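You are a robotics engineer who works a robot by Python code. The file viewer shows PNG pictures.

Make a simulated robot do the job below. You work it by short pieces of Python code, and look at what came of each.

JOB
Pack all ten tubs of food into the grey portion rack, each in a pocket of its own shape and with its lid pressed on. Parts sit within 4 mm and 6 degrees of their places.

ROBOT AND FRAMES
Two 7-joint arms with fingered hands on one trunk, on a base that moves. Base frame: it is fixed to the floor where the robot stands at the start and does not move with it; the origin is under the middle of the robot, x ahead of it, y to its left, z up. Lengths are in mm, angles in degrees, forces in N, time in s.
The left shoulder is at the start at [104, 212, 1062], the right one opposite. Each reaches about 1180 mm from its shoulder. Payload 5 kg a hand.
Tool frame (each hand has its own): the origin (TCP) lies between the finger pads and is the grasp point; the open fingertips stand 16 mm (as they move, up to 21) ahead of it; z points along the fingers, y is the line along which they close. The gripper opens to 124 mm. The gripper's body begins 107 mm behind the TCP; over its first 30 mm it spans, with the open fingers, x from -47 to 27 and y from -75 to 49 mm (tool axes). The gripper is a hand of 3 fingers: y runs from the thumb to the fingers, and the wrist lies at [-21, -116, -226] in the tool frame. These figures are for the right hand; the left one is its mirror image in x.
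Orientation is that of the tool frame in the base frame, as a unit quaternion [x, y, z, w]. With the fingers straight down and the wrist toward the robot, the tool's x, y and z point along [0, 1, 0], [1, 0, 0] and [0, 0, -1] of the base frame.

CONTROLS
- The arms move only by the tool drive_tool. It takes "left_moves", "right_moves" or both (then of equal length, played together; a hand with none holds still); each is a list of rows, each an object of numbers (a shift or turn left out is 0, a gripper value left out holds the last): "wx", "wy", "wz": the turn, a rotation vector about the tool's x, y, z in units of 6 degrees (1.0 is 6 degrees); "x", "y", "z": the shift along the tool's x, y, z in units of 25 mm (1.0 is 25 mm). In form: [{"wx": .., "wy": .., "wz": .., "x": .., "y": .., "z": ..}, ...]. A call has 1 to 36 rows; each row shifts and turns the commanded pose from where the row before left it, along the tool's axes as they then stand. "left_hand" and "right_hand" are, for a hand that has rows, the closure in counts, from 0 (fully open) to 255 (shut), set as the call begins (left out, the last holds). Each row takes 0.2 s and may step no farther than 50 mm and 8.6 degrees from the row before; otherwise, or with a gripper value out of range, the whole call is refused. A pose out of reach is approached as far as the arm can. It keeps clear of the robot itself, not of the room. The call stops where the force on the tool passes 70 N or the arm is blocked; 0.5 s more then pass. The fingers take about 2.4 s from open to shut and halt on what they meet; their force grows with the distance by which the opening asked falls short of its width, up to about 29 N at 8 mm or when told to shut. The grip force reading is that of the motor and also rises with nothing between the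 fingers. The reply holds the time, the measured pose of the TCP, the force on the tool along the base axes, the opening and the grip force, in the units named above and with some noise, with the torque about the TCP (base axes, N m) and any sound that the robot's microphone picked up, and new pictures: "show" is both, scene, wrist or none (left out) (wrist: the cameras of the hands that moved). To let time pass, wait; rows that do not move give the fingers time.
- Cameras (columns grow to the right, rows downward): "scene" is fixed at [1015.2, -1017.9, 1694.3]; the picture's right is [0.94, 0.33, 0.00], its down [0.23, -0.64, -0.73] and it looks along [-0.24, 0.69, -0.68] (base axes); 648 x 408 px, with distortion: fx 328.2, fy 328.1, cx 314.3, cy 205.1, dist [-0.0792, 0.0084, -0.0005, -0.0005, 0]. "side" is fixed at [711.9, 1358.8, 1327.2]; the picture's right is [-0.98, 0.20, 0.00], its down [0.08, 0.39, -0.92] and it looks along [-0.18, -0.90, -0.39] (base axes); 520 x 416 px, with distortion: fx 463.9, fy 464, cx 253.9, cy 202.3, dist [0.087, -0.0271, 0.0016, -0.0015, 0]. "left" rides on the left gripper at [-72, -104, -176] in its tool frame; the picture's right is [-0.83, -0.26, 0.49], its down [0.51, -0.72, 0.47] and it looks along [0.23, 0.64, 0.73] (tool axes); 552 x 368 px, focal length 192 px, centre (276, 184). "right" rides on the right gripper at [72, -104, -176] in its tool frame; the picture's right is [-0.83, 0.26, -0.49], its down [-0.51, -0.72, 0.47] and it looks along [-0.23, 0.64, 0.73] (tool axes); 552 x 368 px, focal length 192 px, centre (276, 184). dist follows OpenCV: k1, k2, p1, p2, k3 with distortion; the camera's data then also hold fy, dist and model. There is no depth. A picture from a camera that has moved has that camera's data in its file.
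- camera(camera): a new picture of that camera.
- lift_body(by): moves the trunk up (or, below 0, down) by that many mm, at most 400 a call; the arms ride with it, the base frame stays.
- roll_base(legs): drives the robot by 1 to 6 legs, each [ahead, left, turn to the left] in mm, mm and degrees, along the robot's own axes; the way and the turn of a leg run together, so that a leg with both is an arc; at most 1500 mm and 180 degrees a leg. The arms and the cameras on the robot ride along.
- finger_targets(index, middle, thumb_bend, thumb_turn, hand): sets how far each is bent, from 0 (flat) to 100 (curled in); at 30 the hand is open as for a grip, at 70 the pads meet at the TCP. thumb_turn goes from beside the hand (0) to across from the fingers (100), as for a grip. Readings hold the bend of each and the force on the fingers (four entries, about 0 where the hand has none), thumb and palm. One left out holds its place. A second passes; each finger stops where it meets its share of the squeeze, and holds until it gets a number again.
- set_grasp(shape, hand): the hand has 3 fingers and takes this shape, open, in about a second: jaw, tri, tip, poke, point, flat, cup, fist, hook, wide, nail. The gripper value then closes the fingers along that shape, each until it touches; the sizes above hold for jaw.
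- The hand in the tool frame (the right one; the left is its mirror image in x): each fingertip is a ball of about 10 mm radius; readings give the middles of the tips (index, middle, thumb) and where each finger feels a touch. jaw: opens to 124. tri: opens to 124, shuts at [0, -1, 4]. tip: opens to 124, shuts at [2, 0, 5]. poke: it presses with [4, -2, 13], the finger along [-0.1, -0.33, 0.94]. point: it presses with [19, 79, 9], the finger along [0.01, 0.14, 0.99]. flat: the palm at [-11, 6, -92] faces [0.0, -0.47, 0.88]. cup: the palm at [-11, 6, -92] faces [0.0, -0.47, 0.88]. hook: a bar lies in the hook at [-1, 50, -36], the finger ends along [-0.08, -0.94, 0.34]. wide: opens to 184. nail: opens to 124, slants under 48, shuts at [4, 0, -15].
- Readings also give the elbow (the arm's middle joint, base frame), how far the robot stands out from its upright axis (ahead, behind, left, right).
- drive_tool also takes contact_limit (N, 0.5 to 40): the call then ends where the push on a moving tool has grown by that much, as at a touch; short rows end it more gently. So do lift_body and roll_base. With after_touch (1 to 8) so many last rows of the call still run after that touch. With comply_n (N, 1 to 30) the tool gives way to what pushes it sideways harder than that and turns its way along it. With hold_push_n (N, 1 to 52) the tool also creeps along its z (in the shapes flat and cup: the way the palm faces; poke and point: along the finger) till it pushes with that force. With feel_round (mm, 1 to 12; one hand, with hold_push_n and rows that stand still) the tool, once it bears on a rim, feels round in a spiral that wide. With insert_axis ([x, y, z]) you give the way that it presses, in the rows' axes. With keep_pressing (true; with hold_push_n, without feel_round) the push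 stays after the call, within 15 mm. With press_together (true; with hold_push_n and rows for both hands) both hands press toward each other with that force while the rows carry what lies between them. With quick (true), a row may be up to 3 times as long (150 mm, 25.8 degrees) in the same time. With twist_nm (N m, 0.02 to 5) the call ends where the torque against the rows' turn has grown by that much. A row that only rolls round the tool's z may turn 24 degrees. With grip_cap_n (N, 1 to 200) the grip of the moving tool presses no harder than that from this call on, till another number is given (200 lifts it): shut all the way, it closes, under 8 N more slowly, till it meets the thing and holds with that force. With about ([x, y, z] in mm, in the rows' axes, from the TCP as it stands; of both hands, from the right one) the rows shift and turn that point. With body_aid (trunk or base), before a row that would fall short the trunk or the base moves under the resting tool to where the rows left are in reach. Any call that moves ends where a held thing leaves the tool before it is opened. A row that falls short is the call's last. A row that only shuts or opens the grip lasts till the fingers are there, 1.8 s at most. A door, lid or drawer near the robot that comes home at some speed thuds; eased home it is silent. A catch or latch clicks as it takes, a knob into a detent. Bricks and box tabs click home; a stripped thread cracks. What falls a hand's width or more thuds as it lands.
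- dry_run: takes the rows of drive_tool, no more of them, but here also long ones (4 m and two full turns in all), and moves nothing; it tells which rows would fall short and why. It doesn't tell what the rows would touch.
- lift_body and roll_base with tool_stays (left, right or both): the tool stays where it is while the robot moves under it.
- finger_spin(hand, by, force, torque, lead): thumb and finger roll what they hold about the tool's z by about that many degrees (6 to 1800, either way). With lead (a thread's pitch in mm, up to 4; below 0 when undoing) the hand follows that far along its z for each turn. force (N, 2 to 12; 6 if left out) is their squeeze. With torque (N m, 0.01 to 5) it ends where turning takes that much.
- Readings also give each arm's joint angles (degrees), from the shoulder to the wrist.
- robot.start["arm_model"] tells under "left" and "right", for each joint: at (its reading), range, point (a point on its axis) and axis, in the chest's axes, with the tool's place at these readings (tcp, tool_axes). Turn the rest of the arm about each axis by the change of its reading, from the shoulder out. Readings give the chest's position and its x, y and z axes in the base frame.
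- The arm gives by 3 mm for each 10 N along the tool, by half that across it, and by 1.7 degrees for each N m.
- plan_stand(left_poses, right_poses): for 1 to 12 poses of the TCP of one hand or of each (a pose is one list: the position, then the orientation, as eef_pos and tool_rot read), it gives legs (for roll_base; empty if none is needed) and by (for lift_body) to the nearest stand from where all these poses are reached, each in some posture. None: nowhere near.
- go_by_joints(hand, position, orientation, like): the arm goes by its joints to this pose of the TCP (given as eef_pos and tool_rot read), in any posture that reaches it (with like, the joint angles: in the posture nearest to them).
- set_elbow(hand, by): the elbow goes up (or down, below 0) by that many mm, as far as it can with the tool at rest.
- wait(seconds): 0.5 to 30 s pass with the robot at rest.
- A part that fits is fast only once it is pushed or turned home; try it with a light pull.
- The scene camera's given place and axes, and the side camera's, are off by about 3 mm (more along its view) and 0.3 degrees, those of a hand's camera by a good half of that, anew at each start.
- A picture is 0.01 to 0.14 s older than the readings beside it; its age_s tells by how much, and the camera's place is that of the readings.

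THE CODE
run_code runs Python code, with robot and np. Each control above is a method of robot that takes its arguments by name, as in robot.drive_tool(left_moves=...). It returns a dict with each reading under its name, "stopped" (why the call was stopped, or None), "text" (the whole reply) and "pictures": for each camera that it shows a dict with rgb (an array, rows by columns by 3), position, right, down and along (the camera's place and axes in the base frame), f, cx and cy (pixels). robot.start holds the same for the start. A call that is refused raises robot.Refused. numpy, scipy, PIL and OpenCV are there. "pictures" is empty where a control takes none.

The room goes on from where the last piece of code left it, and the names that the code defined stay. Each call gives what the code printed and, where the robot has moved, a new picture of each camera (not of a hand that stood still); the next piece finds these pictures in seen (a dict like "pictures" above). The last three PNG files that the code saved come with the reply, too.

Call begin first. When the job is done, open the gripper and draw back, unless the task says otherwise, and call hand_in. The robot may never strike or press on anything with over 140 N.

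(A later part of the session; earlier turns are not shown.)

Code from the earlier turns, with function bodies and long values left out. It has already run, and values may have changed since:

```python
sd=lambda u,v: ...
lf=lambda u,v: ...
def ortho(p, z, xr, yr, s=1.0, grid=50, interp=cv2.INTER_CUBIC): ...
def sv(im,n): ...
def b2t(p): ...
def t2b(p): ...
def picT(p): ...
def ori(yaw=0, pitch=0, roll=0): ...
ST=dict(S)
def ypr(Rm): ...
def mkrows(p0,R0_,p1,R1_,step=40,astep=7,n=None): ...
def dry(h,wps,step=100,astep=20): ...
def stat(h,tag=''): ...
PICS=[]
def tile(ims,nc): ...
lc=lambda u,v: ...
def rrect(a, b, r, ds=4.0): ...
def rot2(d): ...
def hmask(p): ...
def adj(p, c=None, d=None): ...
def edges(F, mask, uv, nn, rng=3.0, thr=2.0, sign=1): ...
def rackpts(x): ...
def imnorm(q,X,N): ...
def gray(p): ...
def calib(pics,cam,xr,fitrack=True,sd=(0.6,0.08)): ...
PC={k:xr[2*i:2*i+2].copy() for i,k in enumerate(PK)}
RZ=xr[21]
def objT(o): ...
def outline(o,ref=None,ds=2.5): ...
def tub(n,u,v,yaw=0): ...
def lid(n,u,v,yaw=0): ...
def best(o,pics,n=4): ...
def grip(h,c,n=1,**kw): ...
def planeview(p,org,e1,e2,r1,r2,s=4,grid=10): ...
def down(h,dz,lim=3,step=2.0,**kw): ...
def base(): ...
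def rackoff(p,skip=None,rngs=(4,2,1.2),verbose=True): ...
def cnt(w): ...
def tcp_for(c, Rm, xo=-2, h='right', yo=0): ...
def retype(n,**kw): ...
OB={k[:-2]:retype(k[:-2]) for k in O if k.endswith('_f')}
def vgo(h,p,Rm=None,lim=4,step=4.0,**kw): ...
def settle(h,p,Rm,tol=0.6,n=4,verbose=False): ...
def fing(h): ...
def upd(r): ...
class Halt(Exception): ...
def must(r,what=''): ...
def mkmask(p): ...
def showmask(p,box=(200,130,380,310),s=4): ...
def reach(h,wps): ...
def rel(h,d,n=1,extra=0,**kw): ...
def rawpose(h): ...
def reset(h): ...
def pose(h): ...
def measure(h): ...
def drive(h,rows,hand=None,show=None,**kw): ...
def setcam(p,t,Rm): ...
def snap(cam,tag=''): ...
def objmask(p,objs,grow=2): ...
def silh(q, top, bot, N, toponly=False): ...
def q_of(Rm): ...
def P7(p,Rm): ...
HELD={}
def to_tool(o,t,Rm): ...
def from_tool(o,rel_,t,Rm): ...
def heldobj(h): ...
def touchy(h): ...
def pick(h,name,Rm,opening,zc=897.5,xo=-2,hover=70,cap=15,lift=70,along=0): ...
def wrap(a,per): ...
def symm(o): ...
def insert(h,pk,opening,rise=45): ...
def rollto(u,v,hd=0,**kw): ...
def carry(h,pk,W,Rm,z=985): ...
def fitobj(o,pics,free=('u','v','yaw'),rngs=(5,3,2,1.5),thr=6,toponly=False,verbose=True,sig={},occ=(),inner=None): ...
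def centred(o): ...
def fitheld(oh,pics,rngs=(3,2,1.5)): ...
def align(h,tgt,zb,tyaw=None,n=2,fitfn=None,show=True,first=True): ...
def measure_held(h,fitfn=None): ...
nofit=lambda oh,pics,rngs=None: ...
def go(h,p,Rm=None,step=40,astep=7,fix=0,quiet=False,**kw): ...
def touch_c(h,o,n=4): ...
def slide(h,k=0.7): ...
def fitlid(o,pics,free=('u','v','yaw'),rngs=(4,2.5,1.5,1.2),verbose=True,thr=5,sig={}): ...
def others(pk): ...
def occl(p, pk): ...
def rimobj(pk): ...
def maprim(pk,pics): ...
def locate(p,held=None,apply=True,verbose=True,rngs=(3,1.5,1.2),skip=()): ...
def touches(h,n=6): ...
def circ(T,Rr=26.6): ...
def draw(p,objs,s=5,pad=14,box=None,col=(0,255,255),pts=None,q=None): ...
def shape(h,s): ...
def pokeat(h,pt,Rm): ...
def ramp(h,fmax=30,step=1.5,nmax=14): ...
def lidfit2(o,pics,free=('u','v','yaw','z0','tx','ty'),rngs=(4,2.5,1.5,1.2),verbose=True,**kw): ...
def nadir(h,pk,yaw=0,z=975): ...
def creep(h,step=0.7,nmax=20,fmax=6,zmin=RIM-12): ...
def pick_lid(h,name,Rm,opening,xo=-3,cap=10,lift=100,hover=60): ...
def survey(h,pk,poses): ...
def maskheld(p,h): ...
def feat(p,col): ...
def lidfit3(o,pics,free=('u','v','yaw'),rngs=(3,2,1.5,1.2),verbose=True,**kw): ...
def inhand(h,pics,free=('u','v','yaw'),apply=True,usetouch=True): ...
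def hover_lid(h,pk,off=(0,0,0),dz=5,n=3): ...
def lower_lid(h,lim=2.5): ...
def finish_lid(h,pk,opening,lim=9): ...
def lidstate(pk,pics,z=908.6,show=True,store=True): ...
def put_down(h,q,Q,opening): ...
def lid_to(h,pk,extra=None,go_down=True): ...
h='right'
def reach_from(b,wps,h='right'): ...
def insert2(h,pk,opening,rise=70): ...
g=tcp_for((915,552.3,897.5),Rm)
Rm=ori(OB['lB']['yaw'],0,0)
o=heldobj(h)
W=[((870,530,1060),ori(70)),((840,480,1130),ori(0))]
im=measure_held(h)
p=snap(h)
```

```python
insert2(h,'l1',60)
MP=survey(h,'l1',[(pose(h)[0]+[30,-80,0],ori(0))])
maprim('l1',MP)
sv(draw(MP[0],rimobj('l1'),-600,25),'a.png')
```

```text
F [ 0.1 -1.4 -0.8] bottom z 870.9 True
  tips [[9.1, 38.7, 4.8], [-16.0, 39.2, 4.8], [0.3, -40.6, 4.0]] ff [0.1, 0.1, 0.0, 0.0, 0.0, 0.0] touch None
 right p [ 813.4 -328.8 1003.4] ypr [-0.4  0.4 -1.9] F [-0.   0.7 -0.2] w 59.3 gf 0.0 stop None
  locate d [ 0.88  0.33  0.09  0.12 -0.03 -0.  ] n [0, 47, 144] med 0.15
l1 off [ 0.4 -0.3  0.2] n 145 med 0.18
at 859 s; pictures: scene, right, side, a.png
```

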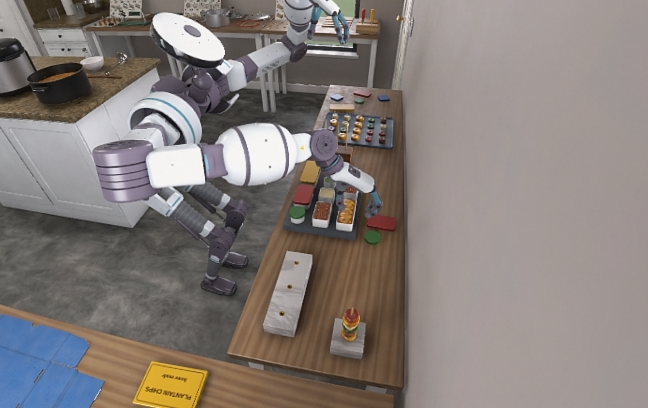

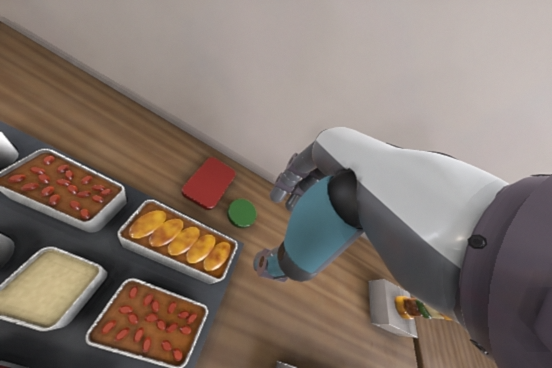

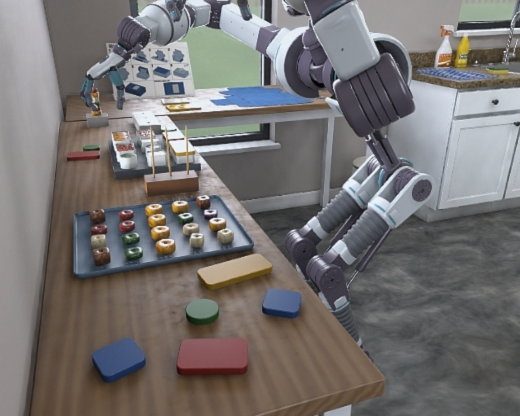

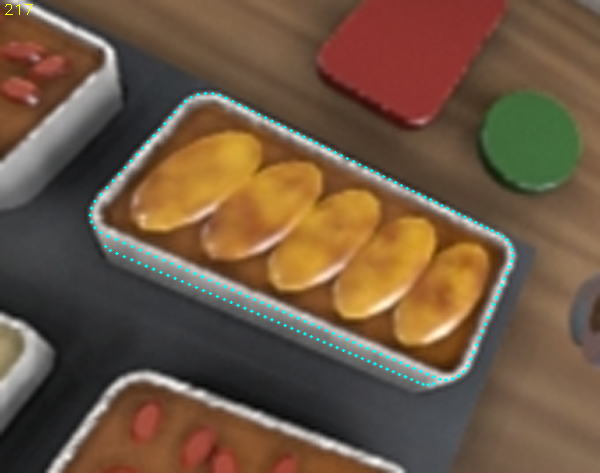

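```python
OB['Lm1']=fitlid(OB['Lm1'],MP);OB['Lr1']=fitlid(OB['Lr1'],MP)
o=OB['Lm1'];Rm=ori(o['yaw'])
W=[((880,-340,1020),ori(45)),((o['u']-10,o['v'],990),Rm)]
reach(h,W+[((o['u'],o['v'],875),Rm)])
for q,Q in W: must(go(h,q,Q,hand=cnt(76)))
p=snap(h);locate(p);OB['Lm1']=fitlid(OB['Lm1'],[p])
pick_lid(h,'Lm1',ori(OB['Lm1']['yaw']),76)
```

```text
fit Lm1 {'u': 934.5, 'v': -315.7, 'yaw': 86.8} n 122 med px 0.08
  fit Lr1 {'u': 908.7, 'v': -393.0} n 68 med px 0.11
 right p [ 881.2 -342.  1021.1] ypr [45.1  0.  -0.1] F [-0.7  0.6 -0.2] w 72.8 gf 0.0 stop None
 right p [ 923.2 -314.5  990.4] ypr [86.9 -0.1 -0.1] F [-0.1 -0.1  0.2] w 72.8 gf 0.0 stop None
  locate d [ 1.47 -1.49 -0.82 -0.23  0.09  0.13] n [0, 78, 397] med 0.13
  fit Lm1 {'u': 934.9, 'v': -317.1, 'yaw': 88.3} n 79 med px 0.30
  fit Lm1 {'u': 933.8, 'v': -314.9, 'yaw': 87.0} n 56 med px 0.08
 right p [ 930.1 -315.6  876.3] ypr [88.3 -0.   0.1] F [0.7 0.5 1.2] w 75.3 gf 0.1 stop stopped in row 16 (right hand): the force on the tool changed by as much as was asked; the commanded pose now lies on the row's line, as far along as the tool got
  tips [[8.4, 46.5, 4.5], [-16.7, 47.8, 5.4], [0.5, -49.4, 3.8]] ff [0.0, 0.6, 0.0, 0.0, 0.1, 0.0] touch [None, [-10.0, 46.6, 16.1], None]
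  fit Lm1 {'u': 933.8, 'v': -314.5, 'yaw': 85.8} n 53 med px 0.23
  tips [[9.2, 36.3, 4.7], [-15.9, 35.9, 4.9], [-0.3, -40.4, 4.2]] ff [7.0, 3.1, 0.1, 0.0, 9.3, 0.0] touch [[8.3, 28.5, 6.2], [-15.9, 28.0, 5.6], [0.6, -32.2, 3.4]]
  touch centre,width (np.float64(-1.9750000000000014), np.float64(60.45))
 right p [ 928.8 -314.5  976.4] ypr [88.3  0.   0. ] F [-0.6  0.3  0. ] w 53.8 gf 10.1 stop None
  tips [[9.1, 35.1, 5.2], [-15.9, 35.9, 4.9], [-0.3, -40.4, 4.2]] ff [6.4, 3.0, 0.0, 0.0, 9.4, 0.0] touch [[7.8, 27.3, 4.8], [-16.2, 28.0, 4.0], [0.2, -32.3, 4.1]]
at 875 s; pictures: scene, right, side, a.png
```

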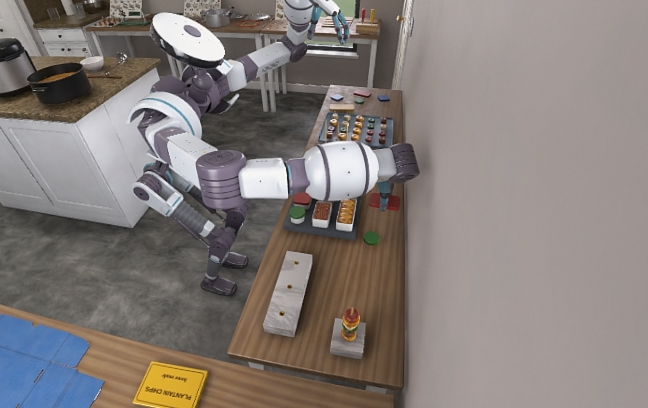

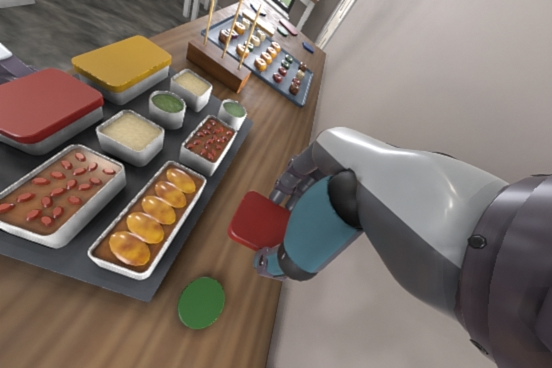

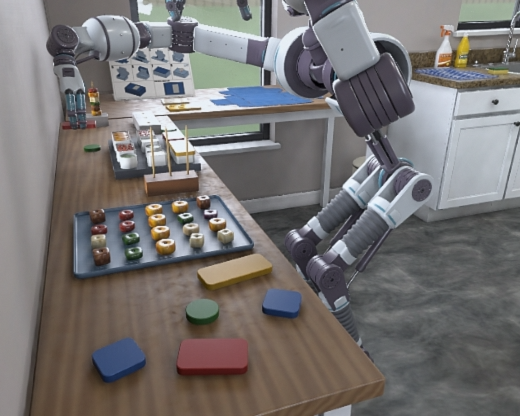

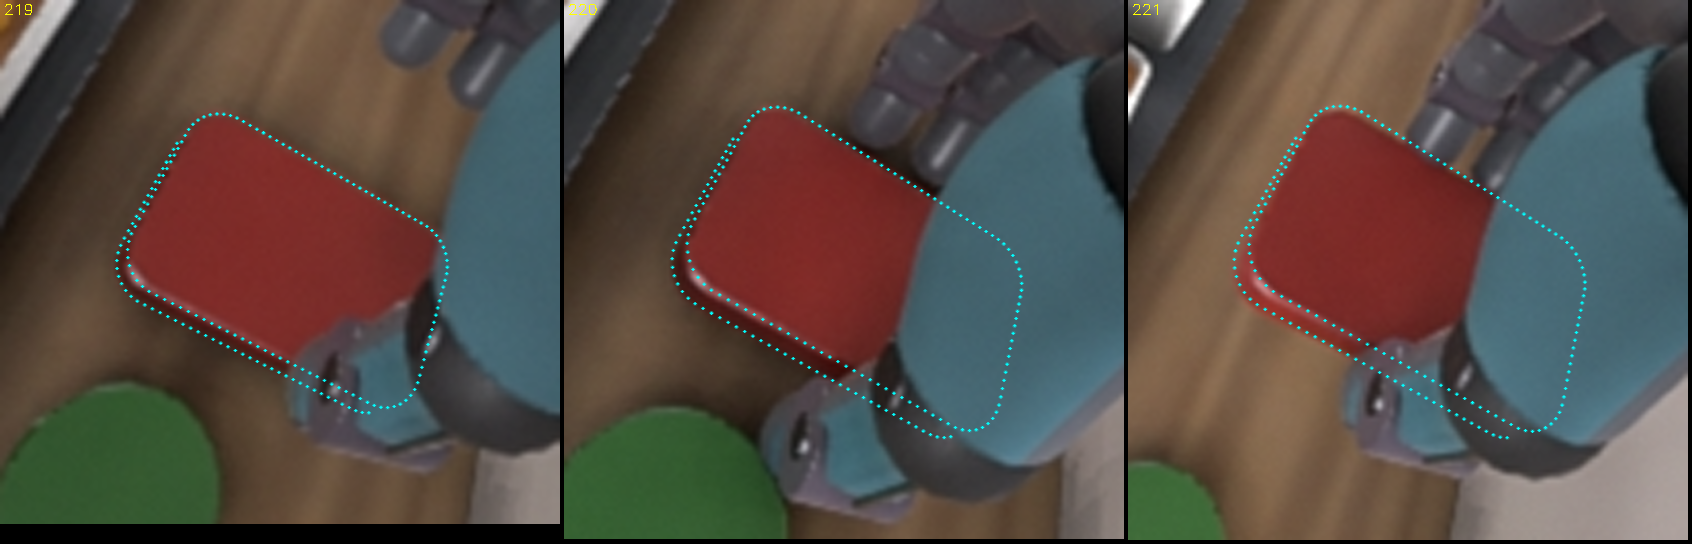

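```python
pw=[PICS[-1]];must(go(h,(900,-440,960),ori(45),quiet=True));pw.append(snap(h))
m=inhand(h,pw)
def lid_to2(h,pk,yaw=0,pw=[],poses=None):
    c=PC[pk];poses=poses or [nadir(h,pk,yaw),(np.array([c[0],c[1],975])+ori(yaw)@[-85,55,0],ori(yaw))]
    MP=survey(h,pk,poses)
    for p in MP: maprim(pk,[maskheld(p,h)])
    maprim(pk,[maskheld(p,h) for p in MP]);inhand(h,list(pw)+MP)
    q=np.array([c[0],c[1],960])+ori(yaw)@[3,2,0]
    reach(h,[(q,ori(yaw)),(q-[0,0,40],ori(yaw))])
    must(go(h,q,ori(yaw),quiet=True));hover_lid(h,pk);p1=PICS[-1]
    inhand(h,[p1],apply=False,usetouch=False)
    sv(tile([draw(p,[from_tool(HELD[h]['o'],HELD[h]['rel'],*p['tool']),rimobj(pk)],-600,14) for p in MP+[p1]],3),'a.png')
lid_to2(h,'m2',0,pw)
```

```text
in hand, pic 221 [-3.81 -2.04 16.   -0.79] n 39 med 0.19
  in hand, pic 222 [-4.5  -2.67 16.    1.23] n 36 med 0.14
  touches [[8.2, 28.0, 4.5], [-16.0, 28.1, 5.0], [1.1, -31.7, 4.9]]
  y vision -2.35 touch -1.83
  locate d [ 1.2  -1.33  0.14  0.04 -0.   -0.11] n [0, 34, 183] med 0.13
  locate d [-0.6   0.46  0.61  0.1   0.19 -0.02] n [0, 36, 287] med 0.13
m2 off [0.8 0.8 0.6] n 114 med 0.18
m2 off [0.4 0.7 0.6] n 81 med 0.15
m2 off [0.7 0.8 0.6] n 195 med 0.24
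  in hand, pic 221 [-3.81 -1.97 16.   -0.86] n 38 med 0.18
  in hand, pic 222 [-4.5  -2.66 16.    1.23] n 36 med 0.13
  in hand, pic 223 [-4.14 -2.37 16.    0.75] n 28 med 0.17
  in hand, pic 224 [-4.18 -1.91 16.    0.54] n 38 med 0.17
  touches [[7.8, 27.9, 4.8], [-16.0, 27.8, 4.9], [0.2, -32.1, 5.1]]
  y vision -2.17 touch -2.15
  locate d [ 1.07  0.5  -1.54  0.1  -0.02  0.14] n [0, 45, 463] med 0.16
  in hand [-4.1 -2.2  6.8] touch [-1.8 59.2] err [1.1 1.3 0.2]
  locate d [-0.14 -0.05 -0.87  0.13  0.01  0.14] n [0, 48, 465] med 0.15
  in hand [-4.1 -2.2  6.8] touch [-2.  60.7] err [-0.4  0.1  0.2]
  locate d [ 0.16 -0.69 -0.13  0.13 -0.01 -0.24] n [0, 47, 464] med 0.16
  in hand [-4.1 -2.2  6.8] touch [-2.1 60. ] err [-0.  -0.8 -0.3]
  in hand, pic 227 [-5.65  0.09 15.99 -3.76] n 38 med 0.50
  touches [[8.3, 27.8, 4.5], [-15.9, 28.8, 5.3], [-0.1, -31.9, 4.2]]
at 890 s; pictures: scene, right, side, a.png
```

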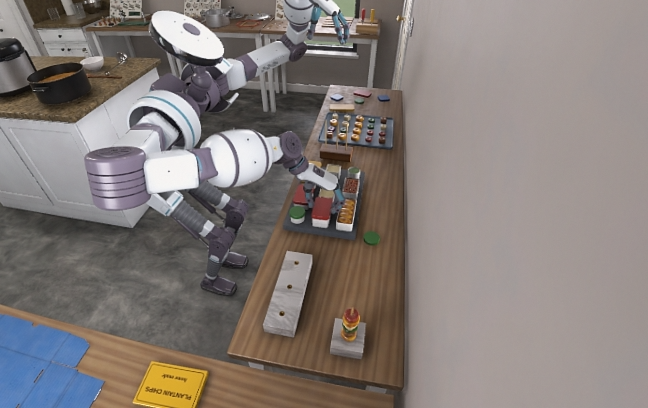

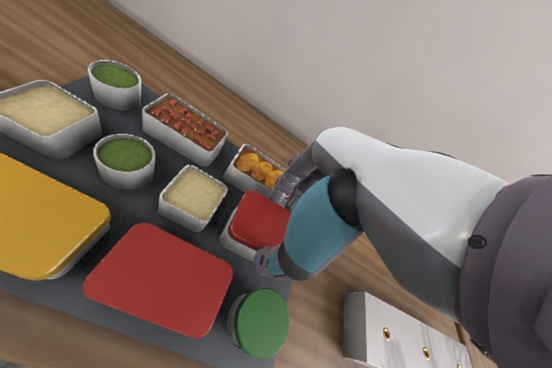

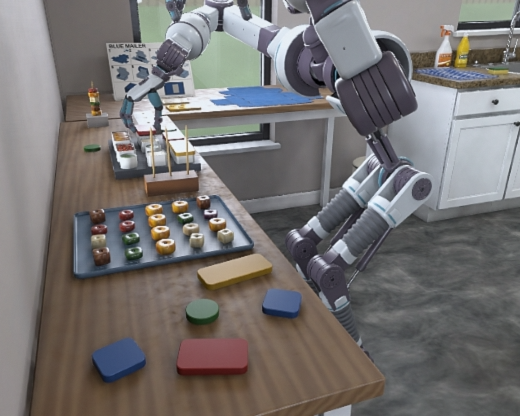

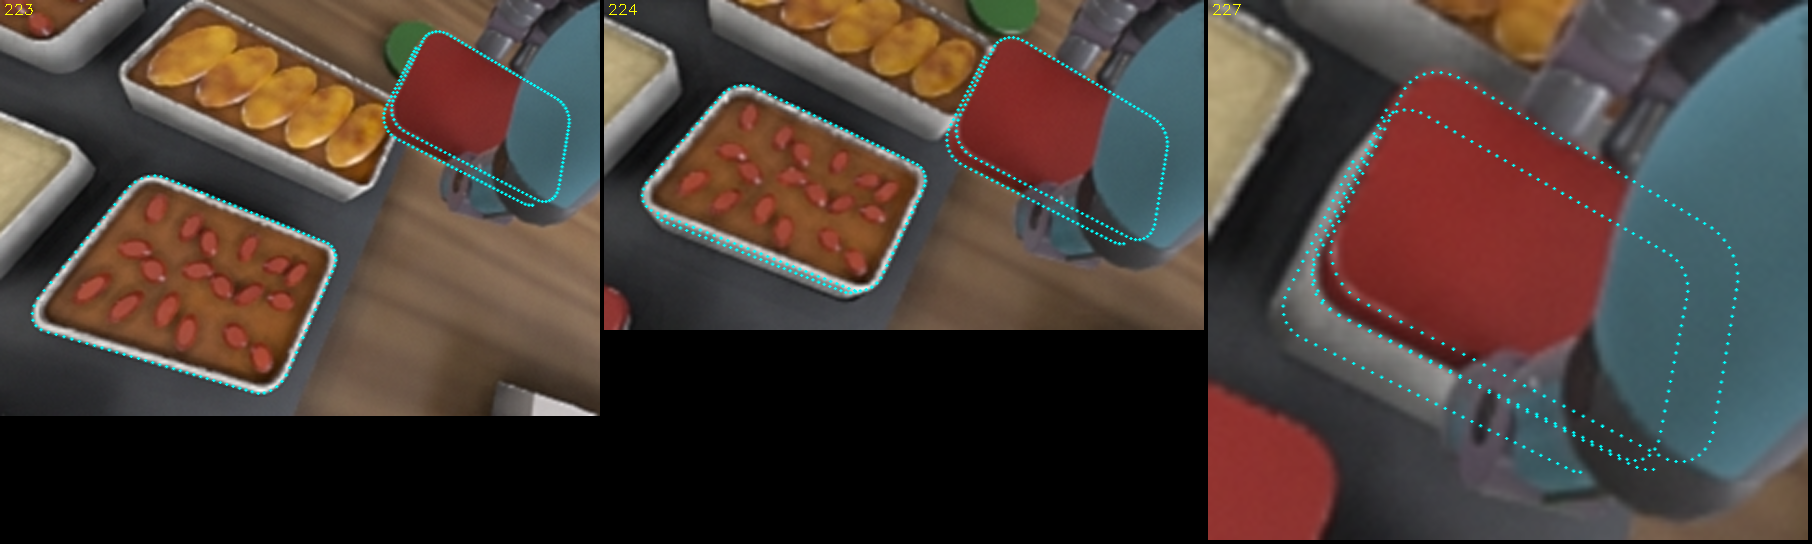

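```python
ST.pop('heard',None)
z=lower_lid(h);print('heard',ST.get('heard'));stat(h);fing(h)
p2=snap(h);sv(draw(p2,[heldobj(h)],-700,14),'a.png')
```

```text
>> heard: snap
  lid bottom 909.2 stop True F [0.6 0.3 1.6] T [ 0.01 -0.02  0.05] [[8.5, 28.3, 5.5], [-14.3, 27.7, 5.4], [-0.4, -32.5, 3.7]]
heard snap
 right p [ 728.8 -344.2  925.2] ypr [ 1.2 -0.  -0.1] F [0.6 0.3 1.6] w 53.7 gf 10.0 stop stopped in row 24 (right hand): the force on the tool changed by as much as was asked; the commanded pose now lies on the row's line, as far along as the tool got
  tips [[8.1, 34.2, 5.1], [-14.8, 35.7, 5.7], [-0.4, -40.0, 3.2]] ff [6.8, 2.9, 0.0, 0.0, 10.1, 0.0] touch [[8.5, 28.3, 5.5], [-14.3, 27.7, 5.4], [-0.4, -32.5, 3.7]]
at 895 s; pictures: scene, right, side, a.png
```

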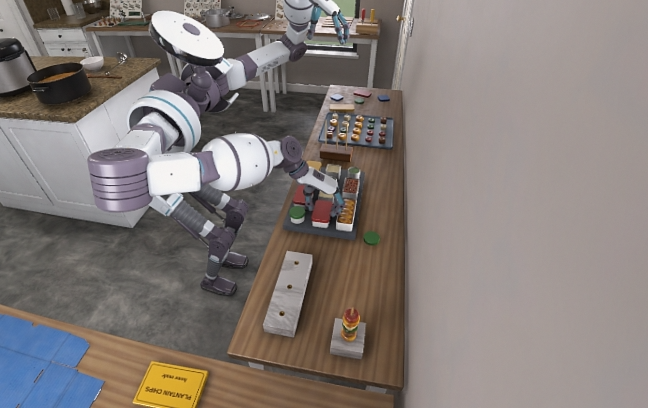

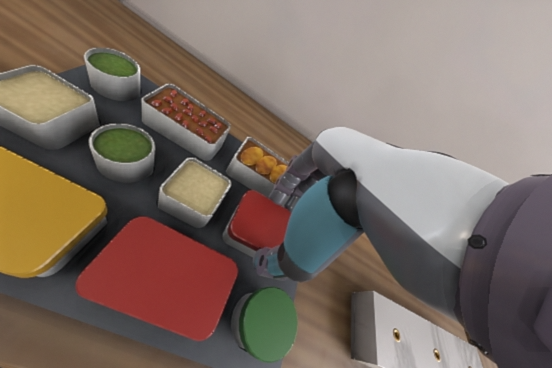

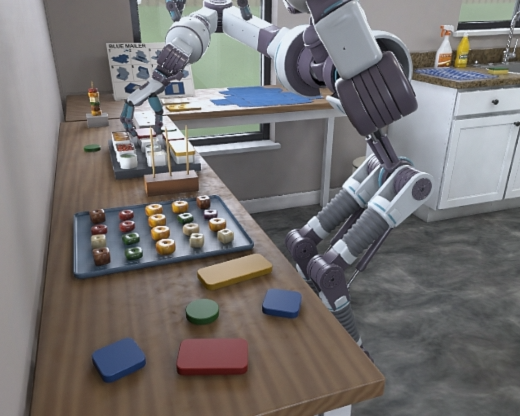

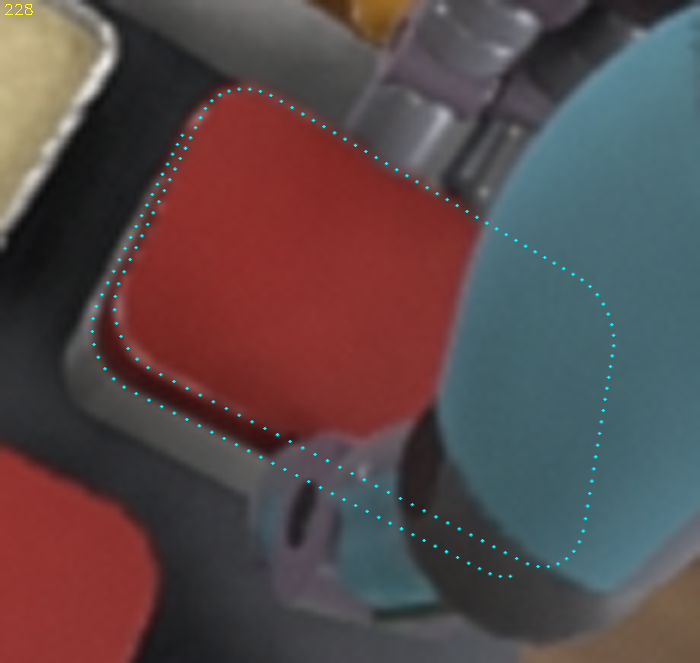

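```python
finish_lid(h,'m2',62)
c=PC['m2']
MP=survey(h,'m2',[(nadir(h,'m2',0)),((c[0]+55,c[1]-85,975),ori(0))])
lidstate('m2',MP)
OB['Lr1']=fitlid(OB['Lr1'],MP)
```

```text
pressed; bottom 907.0 stop True [[8.3, 28.2, 5.0], [-16.1, 28.1, 3.9], [1.0, -32.5, 3.7]]
  tips [[8.2, 39.8, 4.7], [-15.7, 38.2, 3.9], [0.9, -42.3, 2.9]] ff [0.1, 0.7, 0.0, 0.0, 0.1, 0.0] touch [None, [-15.9, 54.0, 5.1], None]
  locate d [ 0.49 -1.23 -0.08  0.06  0.03 -0.11] n [0, 41, 197] med 0.20
  locate d [ 0.62 -0.3  -0.39  0.13  0.05 -0.  ] n [0, 53, 294] med 0.15
m2 top lid bottom z 909.1 off pocket [ 0.2 -0.3] yaw 0.1 tilt 0.2 -2.3 n 242 med 0.28
m2 sil lid bottom z 909.5 off pocket [ 0.1 -0.3] yaw 0.1 tilt -0.1 0.2 n 246 med 0.23
  fit Lr1 {'u': 904.8, 'v': -396.6} n 136 med px 0.16
at 904 s; pictures: scene, right, side, a.png
```

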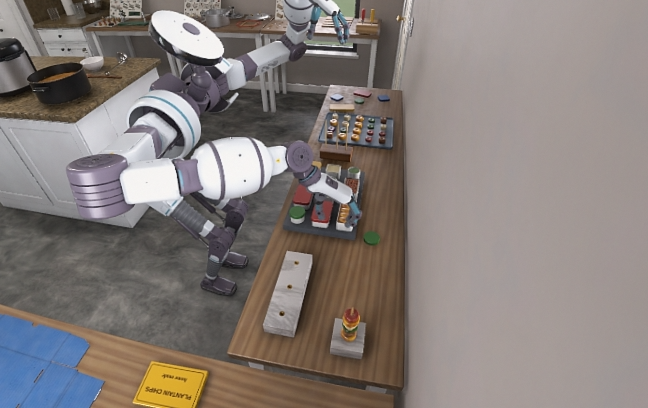

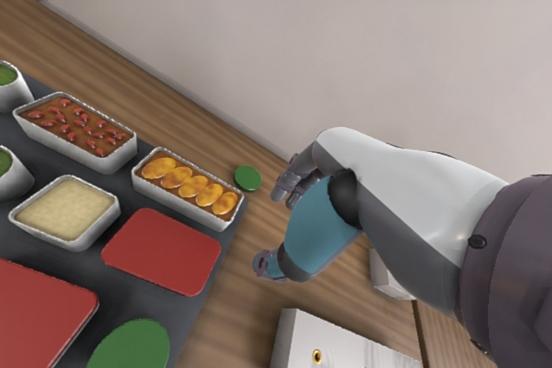

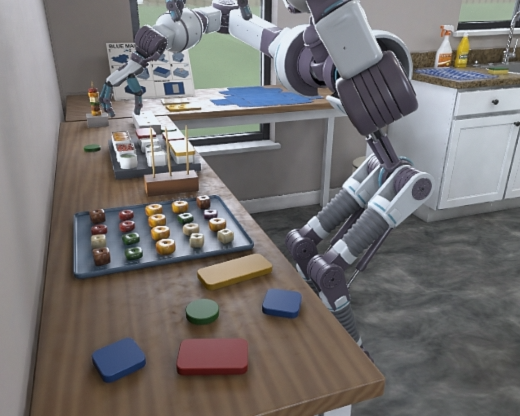

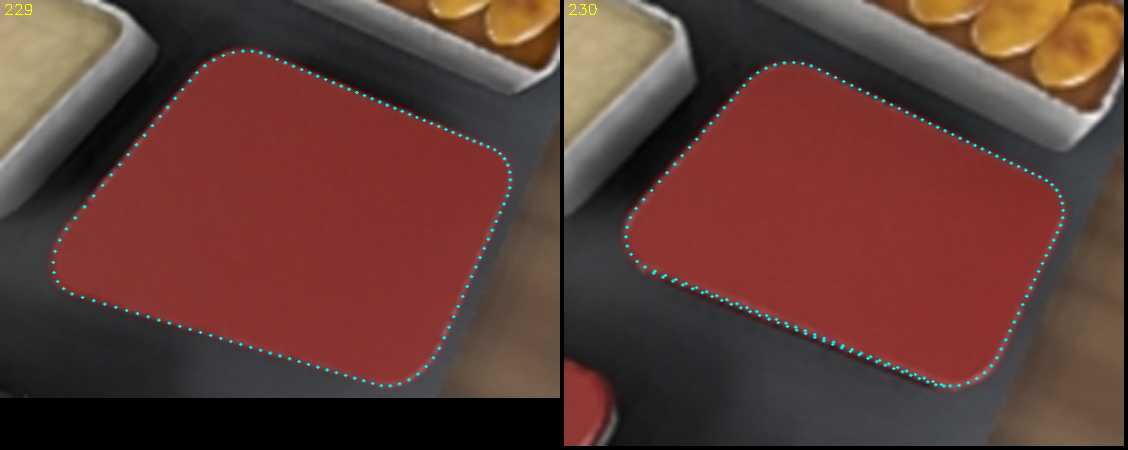

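```python
o=OB['Lr1'];Rm=ori(65)
W=[((860,-420,1000),ori(35)),((o['u']-3,o['v'],975),Rm)]
reach(h,W+[((o['u'],o['v'],875),Rm)])
for q,Q in W: must(go(h,q,Q,hand=cnt(68)))
p=snap(h);locate(p);OB['Lr1']=fitlid(OB['Lr1'],[p])
pick_lid(h,'Lr1',Rm,68,xo=-4)
pw=[PICS[-1]];must(go(h,(900,-440,960),ori(30),quiet=True));pw.append(snap(h))
m=inhand(h,pw);print(circ(touches(h)))
```

```text
right p [ 858.2 -417.9 1000.3] ypr [35.   0.  -0.1] F [ 0.2 -0.1 -1.1] w 67.1 gf 0.0 stop None
 right p [ 901.5 -397.3  976.4] ypr [65.2 -0.1  0.1] F [-0.5  1.   0.4] w 67.1 gf 0.1 stop None
  locate d [ 0.6  -0.28  0.13 -0.2   0.07  0.04] n [0, 81, 456] med 0.18
  fit Lr1 {'u': 906.0, 'v': -397.6} n 56 med px 0.10
  fit Lr1 {'u': 905.9, 'v': -396.4} n 49 med px 0.22
 right p [ 901.9 -392.7  875.2] ypr [65.  0. -0.] F [ 0.3 -0.6  0.2] w 67.7 gf 0.0 stop stopped in row 17 (right hand): the force on the tool changed by as much as was asked; the commanded pose now lies on the row's line, as far along as the tool got
  tips [[8.9, 43.3, 3.7], [-15.0, 43.6, 3.8], [-0.3, -45.0, 3.8]] ff [0.0, 0.0, 0.1, 0.0, 0.2, 0.1] touch None
  fit Lr1 {'u': 905.9, 'v': -394.9} n 33 med px 0.12
  tips [[8.3, 30.8, 4.7], [-15.1, 33.3, 4.8], [0.7, -34.4, 3.1]] ff [5.9, 3.0, 0.0, 0.0, 8.7, 0.0] touch [[7.0, 25.0, 6.4], [-12.0, 25.5, 6.8], [-2.8, -25.6, 4.2]]
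  touch centre,width (np.float64(-0.1750000000000007), np.float64(50.85))
 right p [ 902.8 -392.6  976. ] ypr [65.  0.  0.] F [-0.2 -0.6 -0.1] w 45.7 gf 10.5 stop None
  tips [[8.0, 31.2, 5.1], [-16.1, 33.0, 5.7], [0.7, -34.4, 3.1]] ff [6.3, 3.1, 0.1, 0.0, 9.0, 0.0] touch [[6.2, 24.9, 5.0], [-12.9, 25.7, 6.9], [-2.2, -25.4, 4.7]]
  in hand, pic 234 [-5.08 -0.15 16.   64.93] n 20 med 0.09
  in hand, pic 235 [-5.39 -0.12 16.   64.93] n 20 med 0.08
  touches [[6.4, 24.3, 4.6], [-13.1, 26.0, 7.2], [-1.8, -26.1, 3.7]]
  y vision -0.13 touch 0.38
(array([-5.88,  0.26]), array([0.01, 0.06, 0.07]))
at 925 s; pictures: scene, right, side, a.png
```

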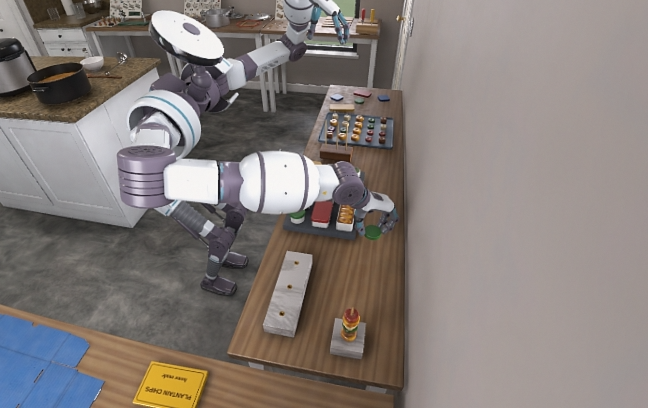

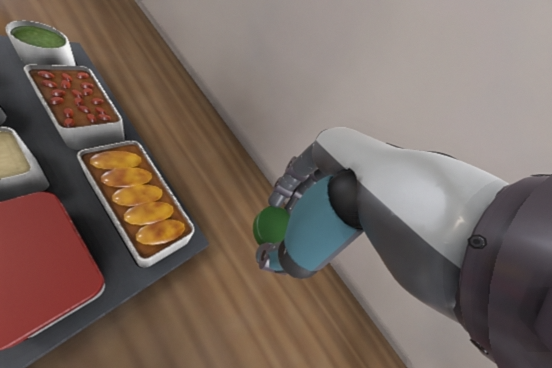

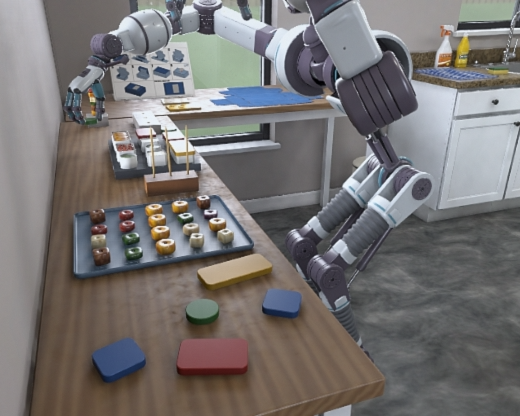

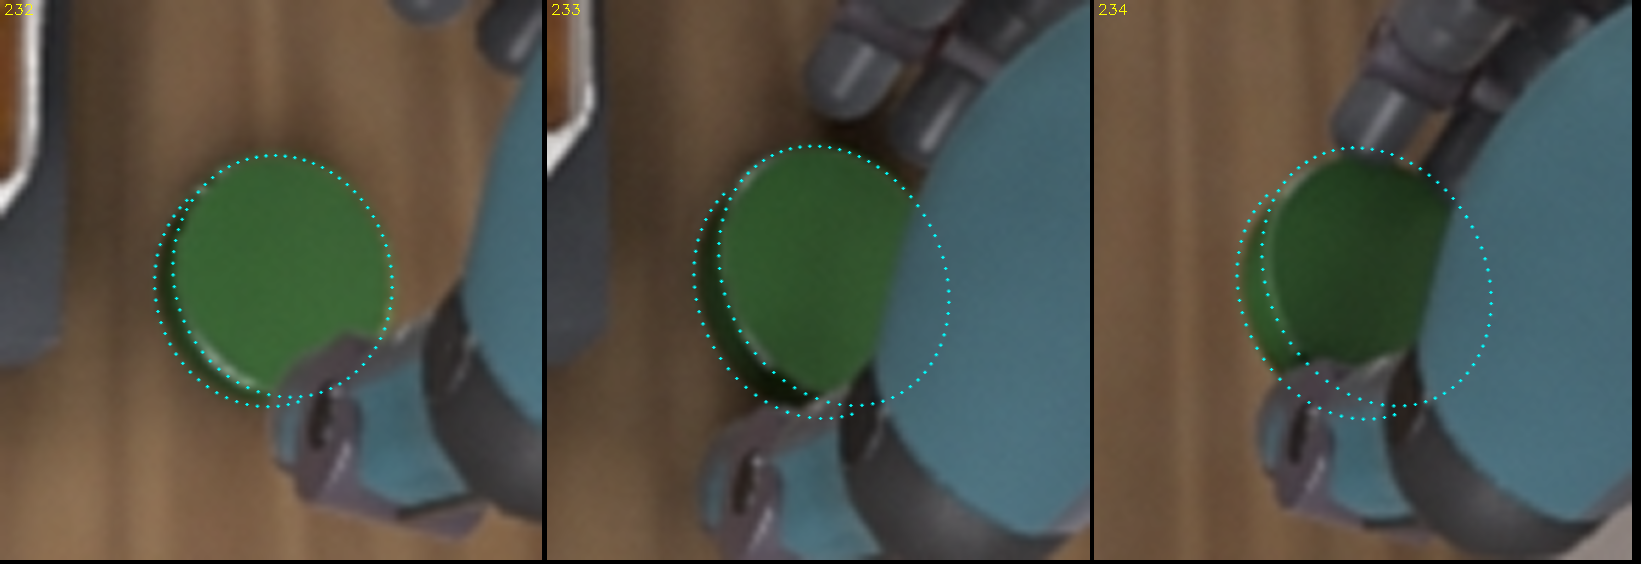

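```python
must(go(h,(880,-380,1000),ori(10),quiet=True))
lid_to2(h,'r2',0,pw)
```

```text
locate d [ 0.84  0.44 -0.95  0.26  0.01 -0.03] n [0, 31, 296] med 0.15
  locate d [-0.64 -1.54 -1.07 -0.07  0.02  0.09] n [0, 33, 318] med 0.19
r2 off [-0.7  0.6  0. ] n 64 med 0.18
r2 off [-1.1  0.6  0. ] n 48 med 0.08
r2 off [-0.9  0.7  0. ] n 113 med 0.13
  in hand, pic 234 [-5.08 -0.15 16.   64.93] n 20 med 0.09
  in hand, pic 235 [-5.39 -0.12 16.   64.93] n 20 med 0.08
  in hand, pic 236 [-5.21  0.6  16.   64.93] n 21 med 0.09
  in hand, pic 237 [-5.   -0.34 16.   64.93] n 20 med 0.17
  touches [[7.2, 23.3, 5.0], [-12.1, 25.4, 7.9], [-1.7, -27.0, 5.2]]
  y vision -0.13 touch -0.43
  locate d [ 0.13  1.17 -0.82  0.05  0.08  0.08] n [0, 86, 321] med 0.14
  in hand [-5.2 -0.3  6.8] touch [-1.6 52.8] err [-0.4  2.4 25.3]
  locate d [0.25 0.   0.1  0.07 0.1  0.02] n [0, 85, 324] med 0.14
  in hand [-5.2 -0.3  6.8] touch [-1.6 50.9] err [ 0.4 -0.2 25.3]
  locate d [-0.57  1.04 -0.27  0.04  0.09 -0.01] n [0, 87, 319] med 0.15
  in hand [-5.2 -0.3  6.8] touch [-1.6 50.8] err [-0.8  0.8 25.3]
  in hand, pic 240 [-4.94 -1.28 16.   64.93] n 21 med 0.13
  touches [[7.0, 22.7, 5.1], [-12.2, 25.5, 8.2], [-2.0, -26.9, 4.8]]
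at 937 s; pictures: scene, right, side, a.png
```

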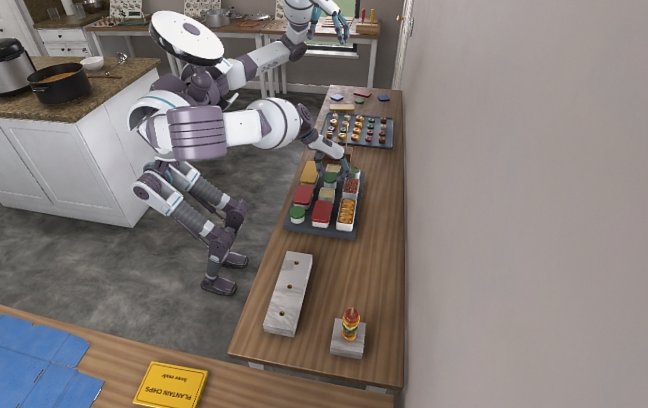

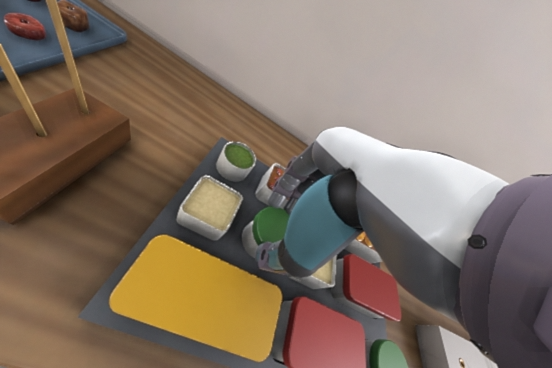

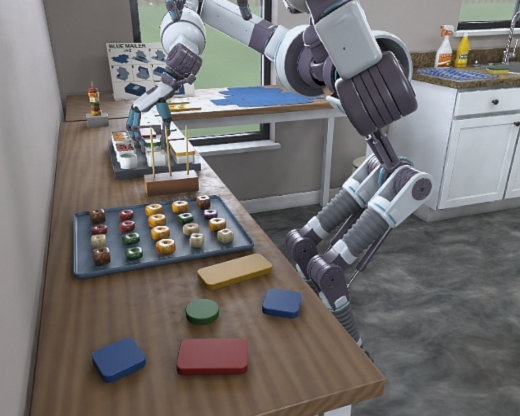

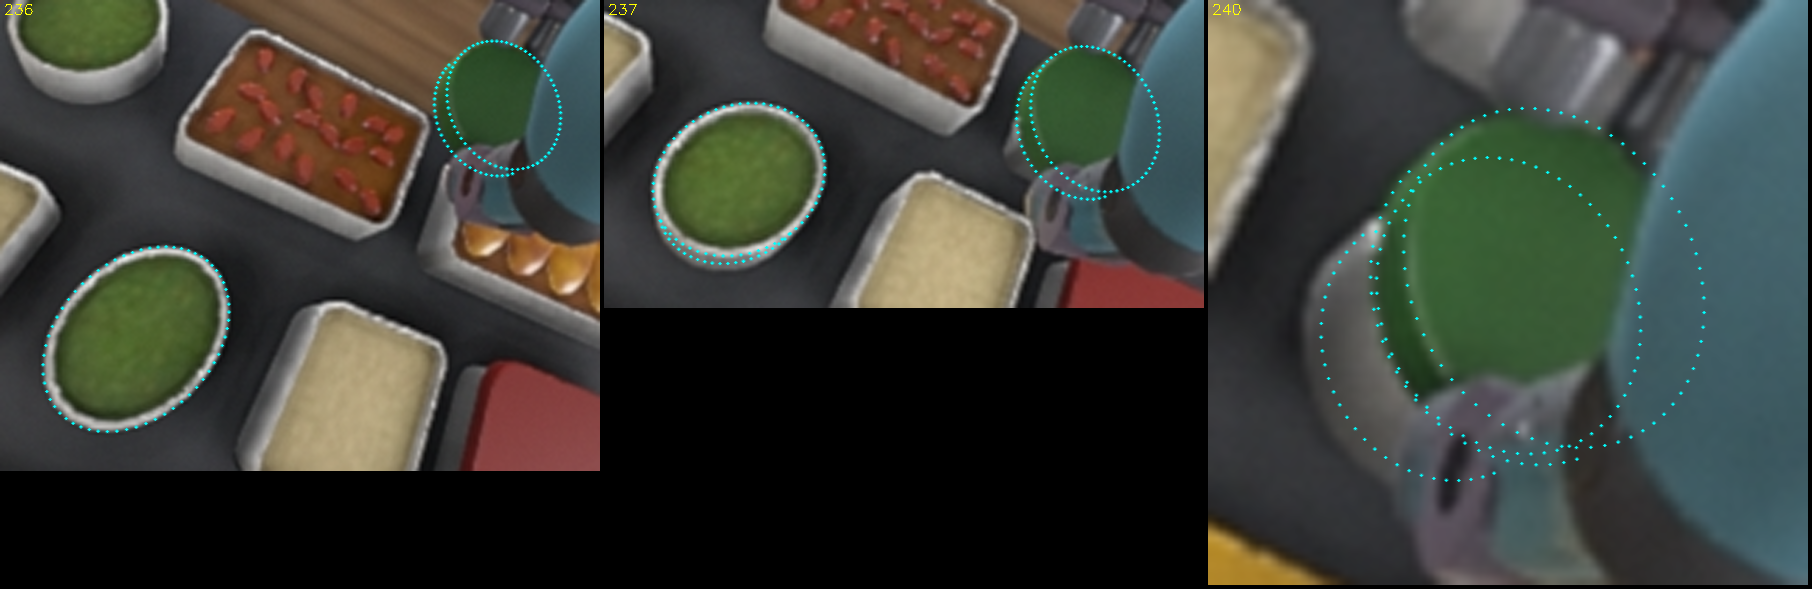

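```python
HELD[h]['rel'][1][1]=-0.6
hover_lid(h,'r2',n=1,dz=4)
ST.pop('heard',None)
z=lower_lid(h);print('heard',ST.get('heard'));stat(h);fing(h)
p2=snap(h);sv(draw(p2,[heldobj(h)],-700,14),'a.png')
```

```text
locate d [ 0.37 -0.15 -0.49  0.15 -0.22 -0.02] n [0, 84, 324] med 0.13
  in hand [-5.2 -0.6  6.8] touch [-0.8 50.2] err [ 0.5 -0.  25.3]
  lid bottom 912.2 stop True F [ 0.4 -0.5 -1.3] T [0.   0.01 0.02] [[6.1, 23.8, 6.0], [-12.5, 26.0, 8.2], [-1.5, -25.9, 5.9]]
heard None
 right p [ 726.  -171.8  928.2] ypr [ 0.   0.  -0.1] F [ 0.4 -0.5 -1.3] w 43.3 gf 10.0 stop stopped in row 14 (right hand): the force on the tool changed by as much as was asked; the commanded pose now lies on the row's line, as far along as the tool got
  tips [[8.2, 28.9, 5.2], [-14.5, 32.6, 5.1], [0.1, -32.5, 3.7]] ff [5.4, 2.7, 0.0, 0.1, 7.2, 0.0] touch [[6.1, 23.8, 6.0], [-12.5, 26.0, 8.2], [-1.5, -25.9, 5.9]]
at 942 s; pictures: scene, right, side, a.png
```

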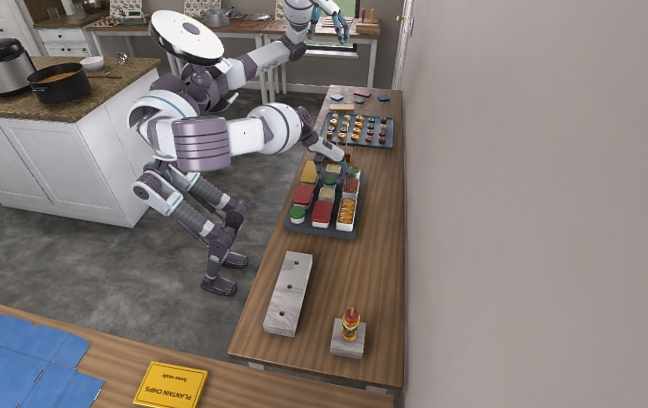

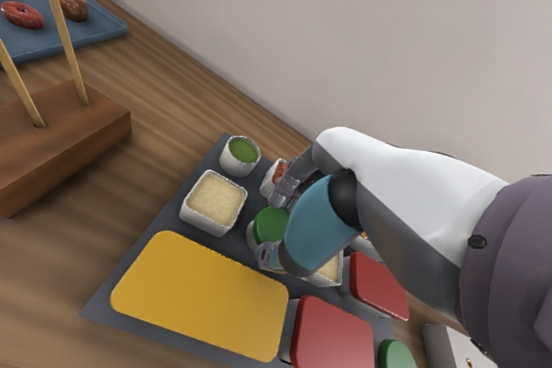

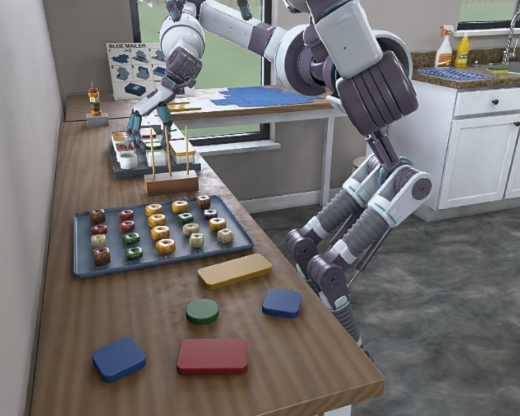

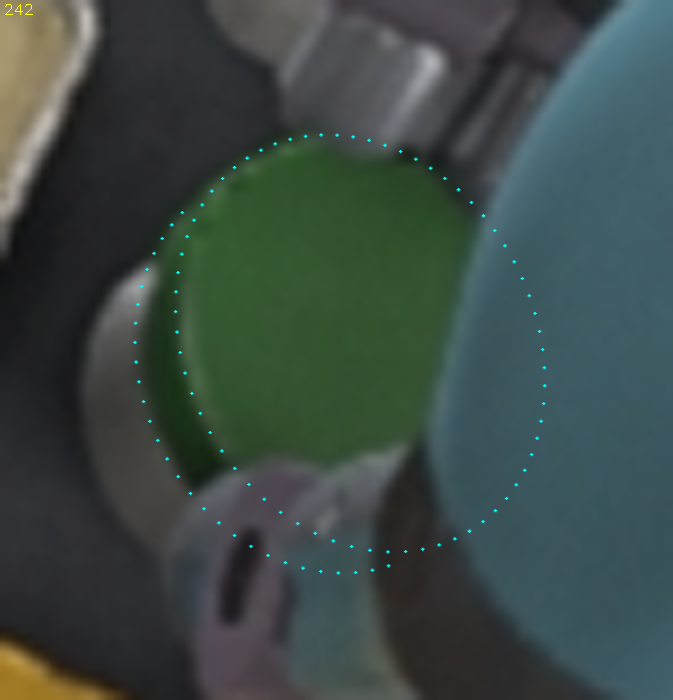

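```python
ST.pop('heard',None)
z=lower_lid(h,lim=4);print('heard',ST.get('heard'));stat(h);fing(h)
p2=snap(h);sv(draw(p2,[heldobj(h)],-700,14),'a.png')
```

```text
>> heard: snap
  lid bottom 909.2 stop True F [ 0.1 -0.3  1.3] T [-0.03 -0.03 -0.01] [[5.9, 23.6, 4.5], [-13.2, 26.3, 8.6], [-2.0, -26.3, 5.0]]
heard snap
 right p [ 727.  -172.1  925.2] ypr [ 0.   0.  -0.1] F [ 0.1 -0.3  1.3] w 44.0 gf 9.7 stop stopped in row 8 (right hand): the force on the tool changed by as much as was asked; the commanded pose now lies on the row's line, as far along as the tool got
  tips [[8.2, 28.9, 5.2], [-14.5, 32.6, 5.1], [-1.6, -32.9, 3.5]] ff [5.4, 3.9, 0.1, 0.1, 7.9, 0.0] touch [[5.9, 23.6, 4.5], [-13.2, 26.3, 8.6], [-2.0, -26.3, 5.0]]
at 944 s; pictures: scene, side, a.png
```

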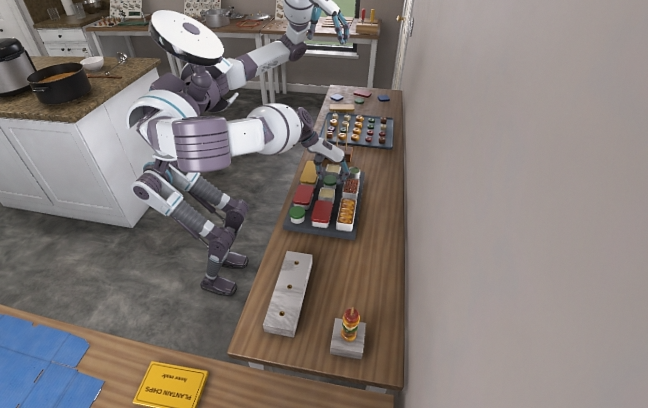

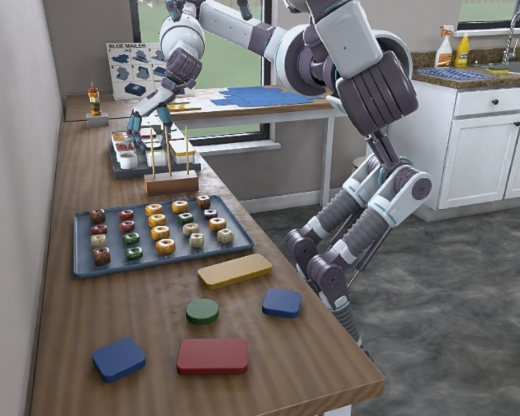

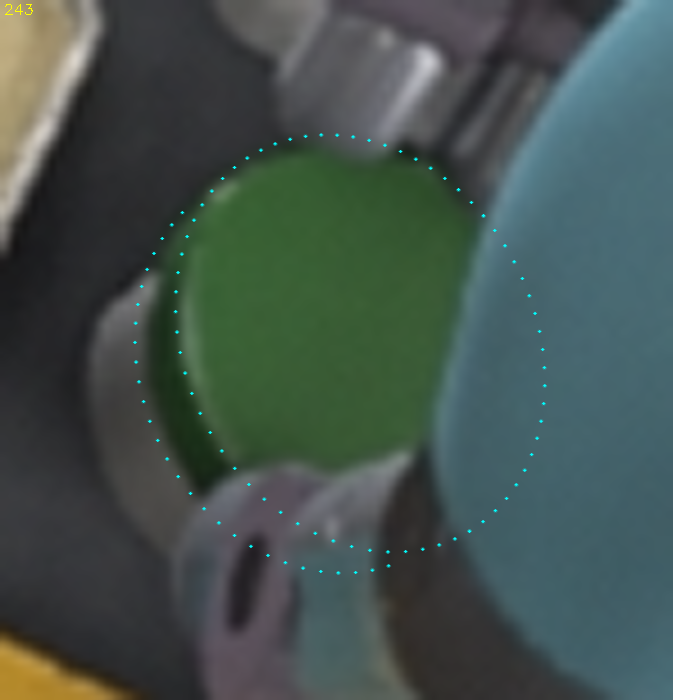

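```python
finish_lid(h,'r2',54,lim=8)
c=PC['r2']
MP=survey(h,'r2',[(nadir(h,'r2',0)),((c[0]+120,c[1]+20,990),ori(0))])
lidstate('r2',MP)
```

```text
pressed; bottom 911.8 stop True [[5.9, 23.2, 4.7], [-12.9, 24.6, 7.2], [-0.9, -27.0, 5.5]]
  tips [[9.4, 36.6, 5.2], [-16.2, 36.8, 4.5], [-0.7, -37.4, 4.1]] ff [0.1, 0.0, 0.1, 0.0, 0.0, 0.0] touch None
  locate d [ 1.33  0.72 -0.81  0.04  0.07 -0.05] n [0, 34, 291] med 0.17
  locate d [ 1.5  -0.06 -0.57  0.04 -0.01 -0.08] n [0, 55, 229] med 0.13
r2 top lid bottom z 908.9 off pocket [-0.9  0.1] yaw 0.0 tilt -2.3 1.8 n 101 med 0.23
r2 sil lid bottom z 910.7 off pocket [-1.   0.9] yaw 0.0 tilt 5.0 1.4 n 94 med 0.19
at 952 s; pictures: scene, right, side, a.png
```

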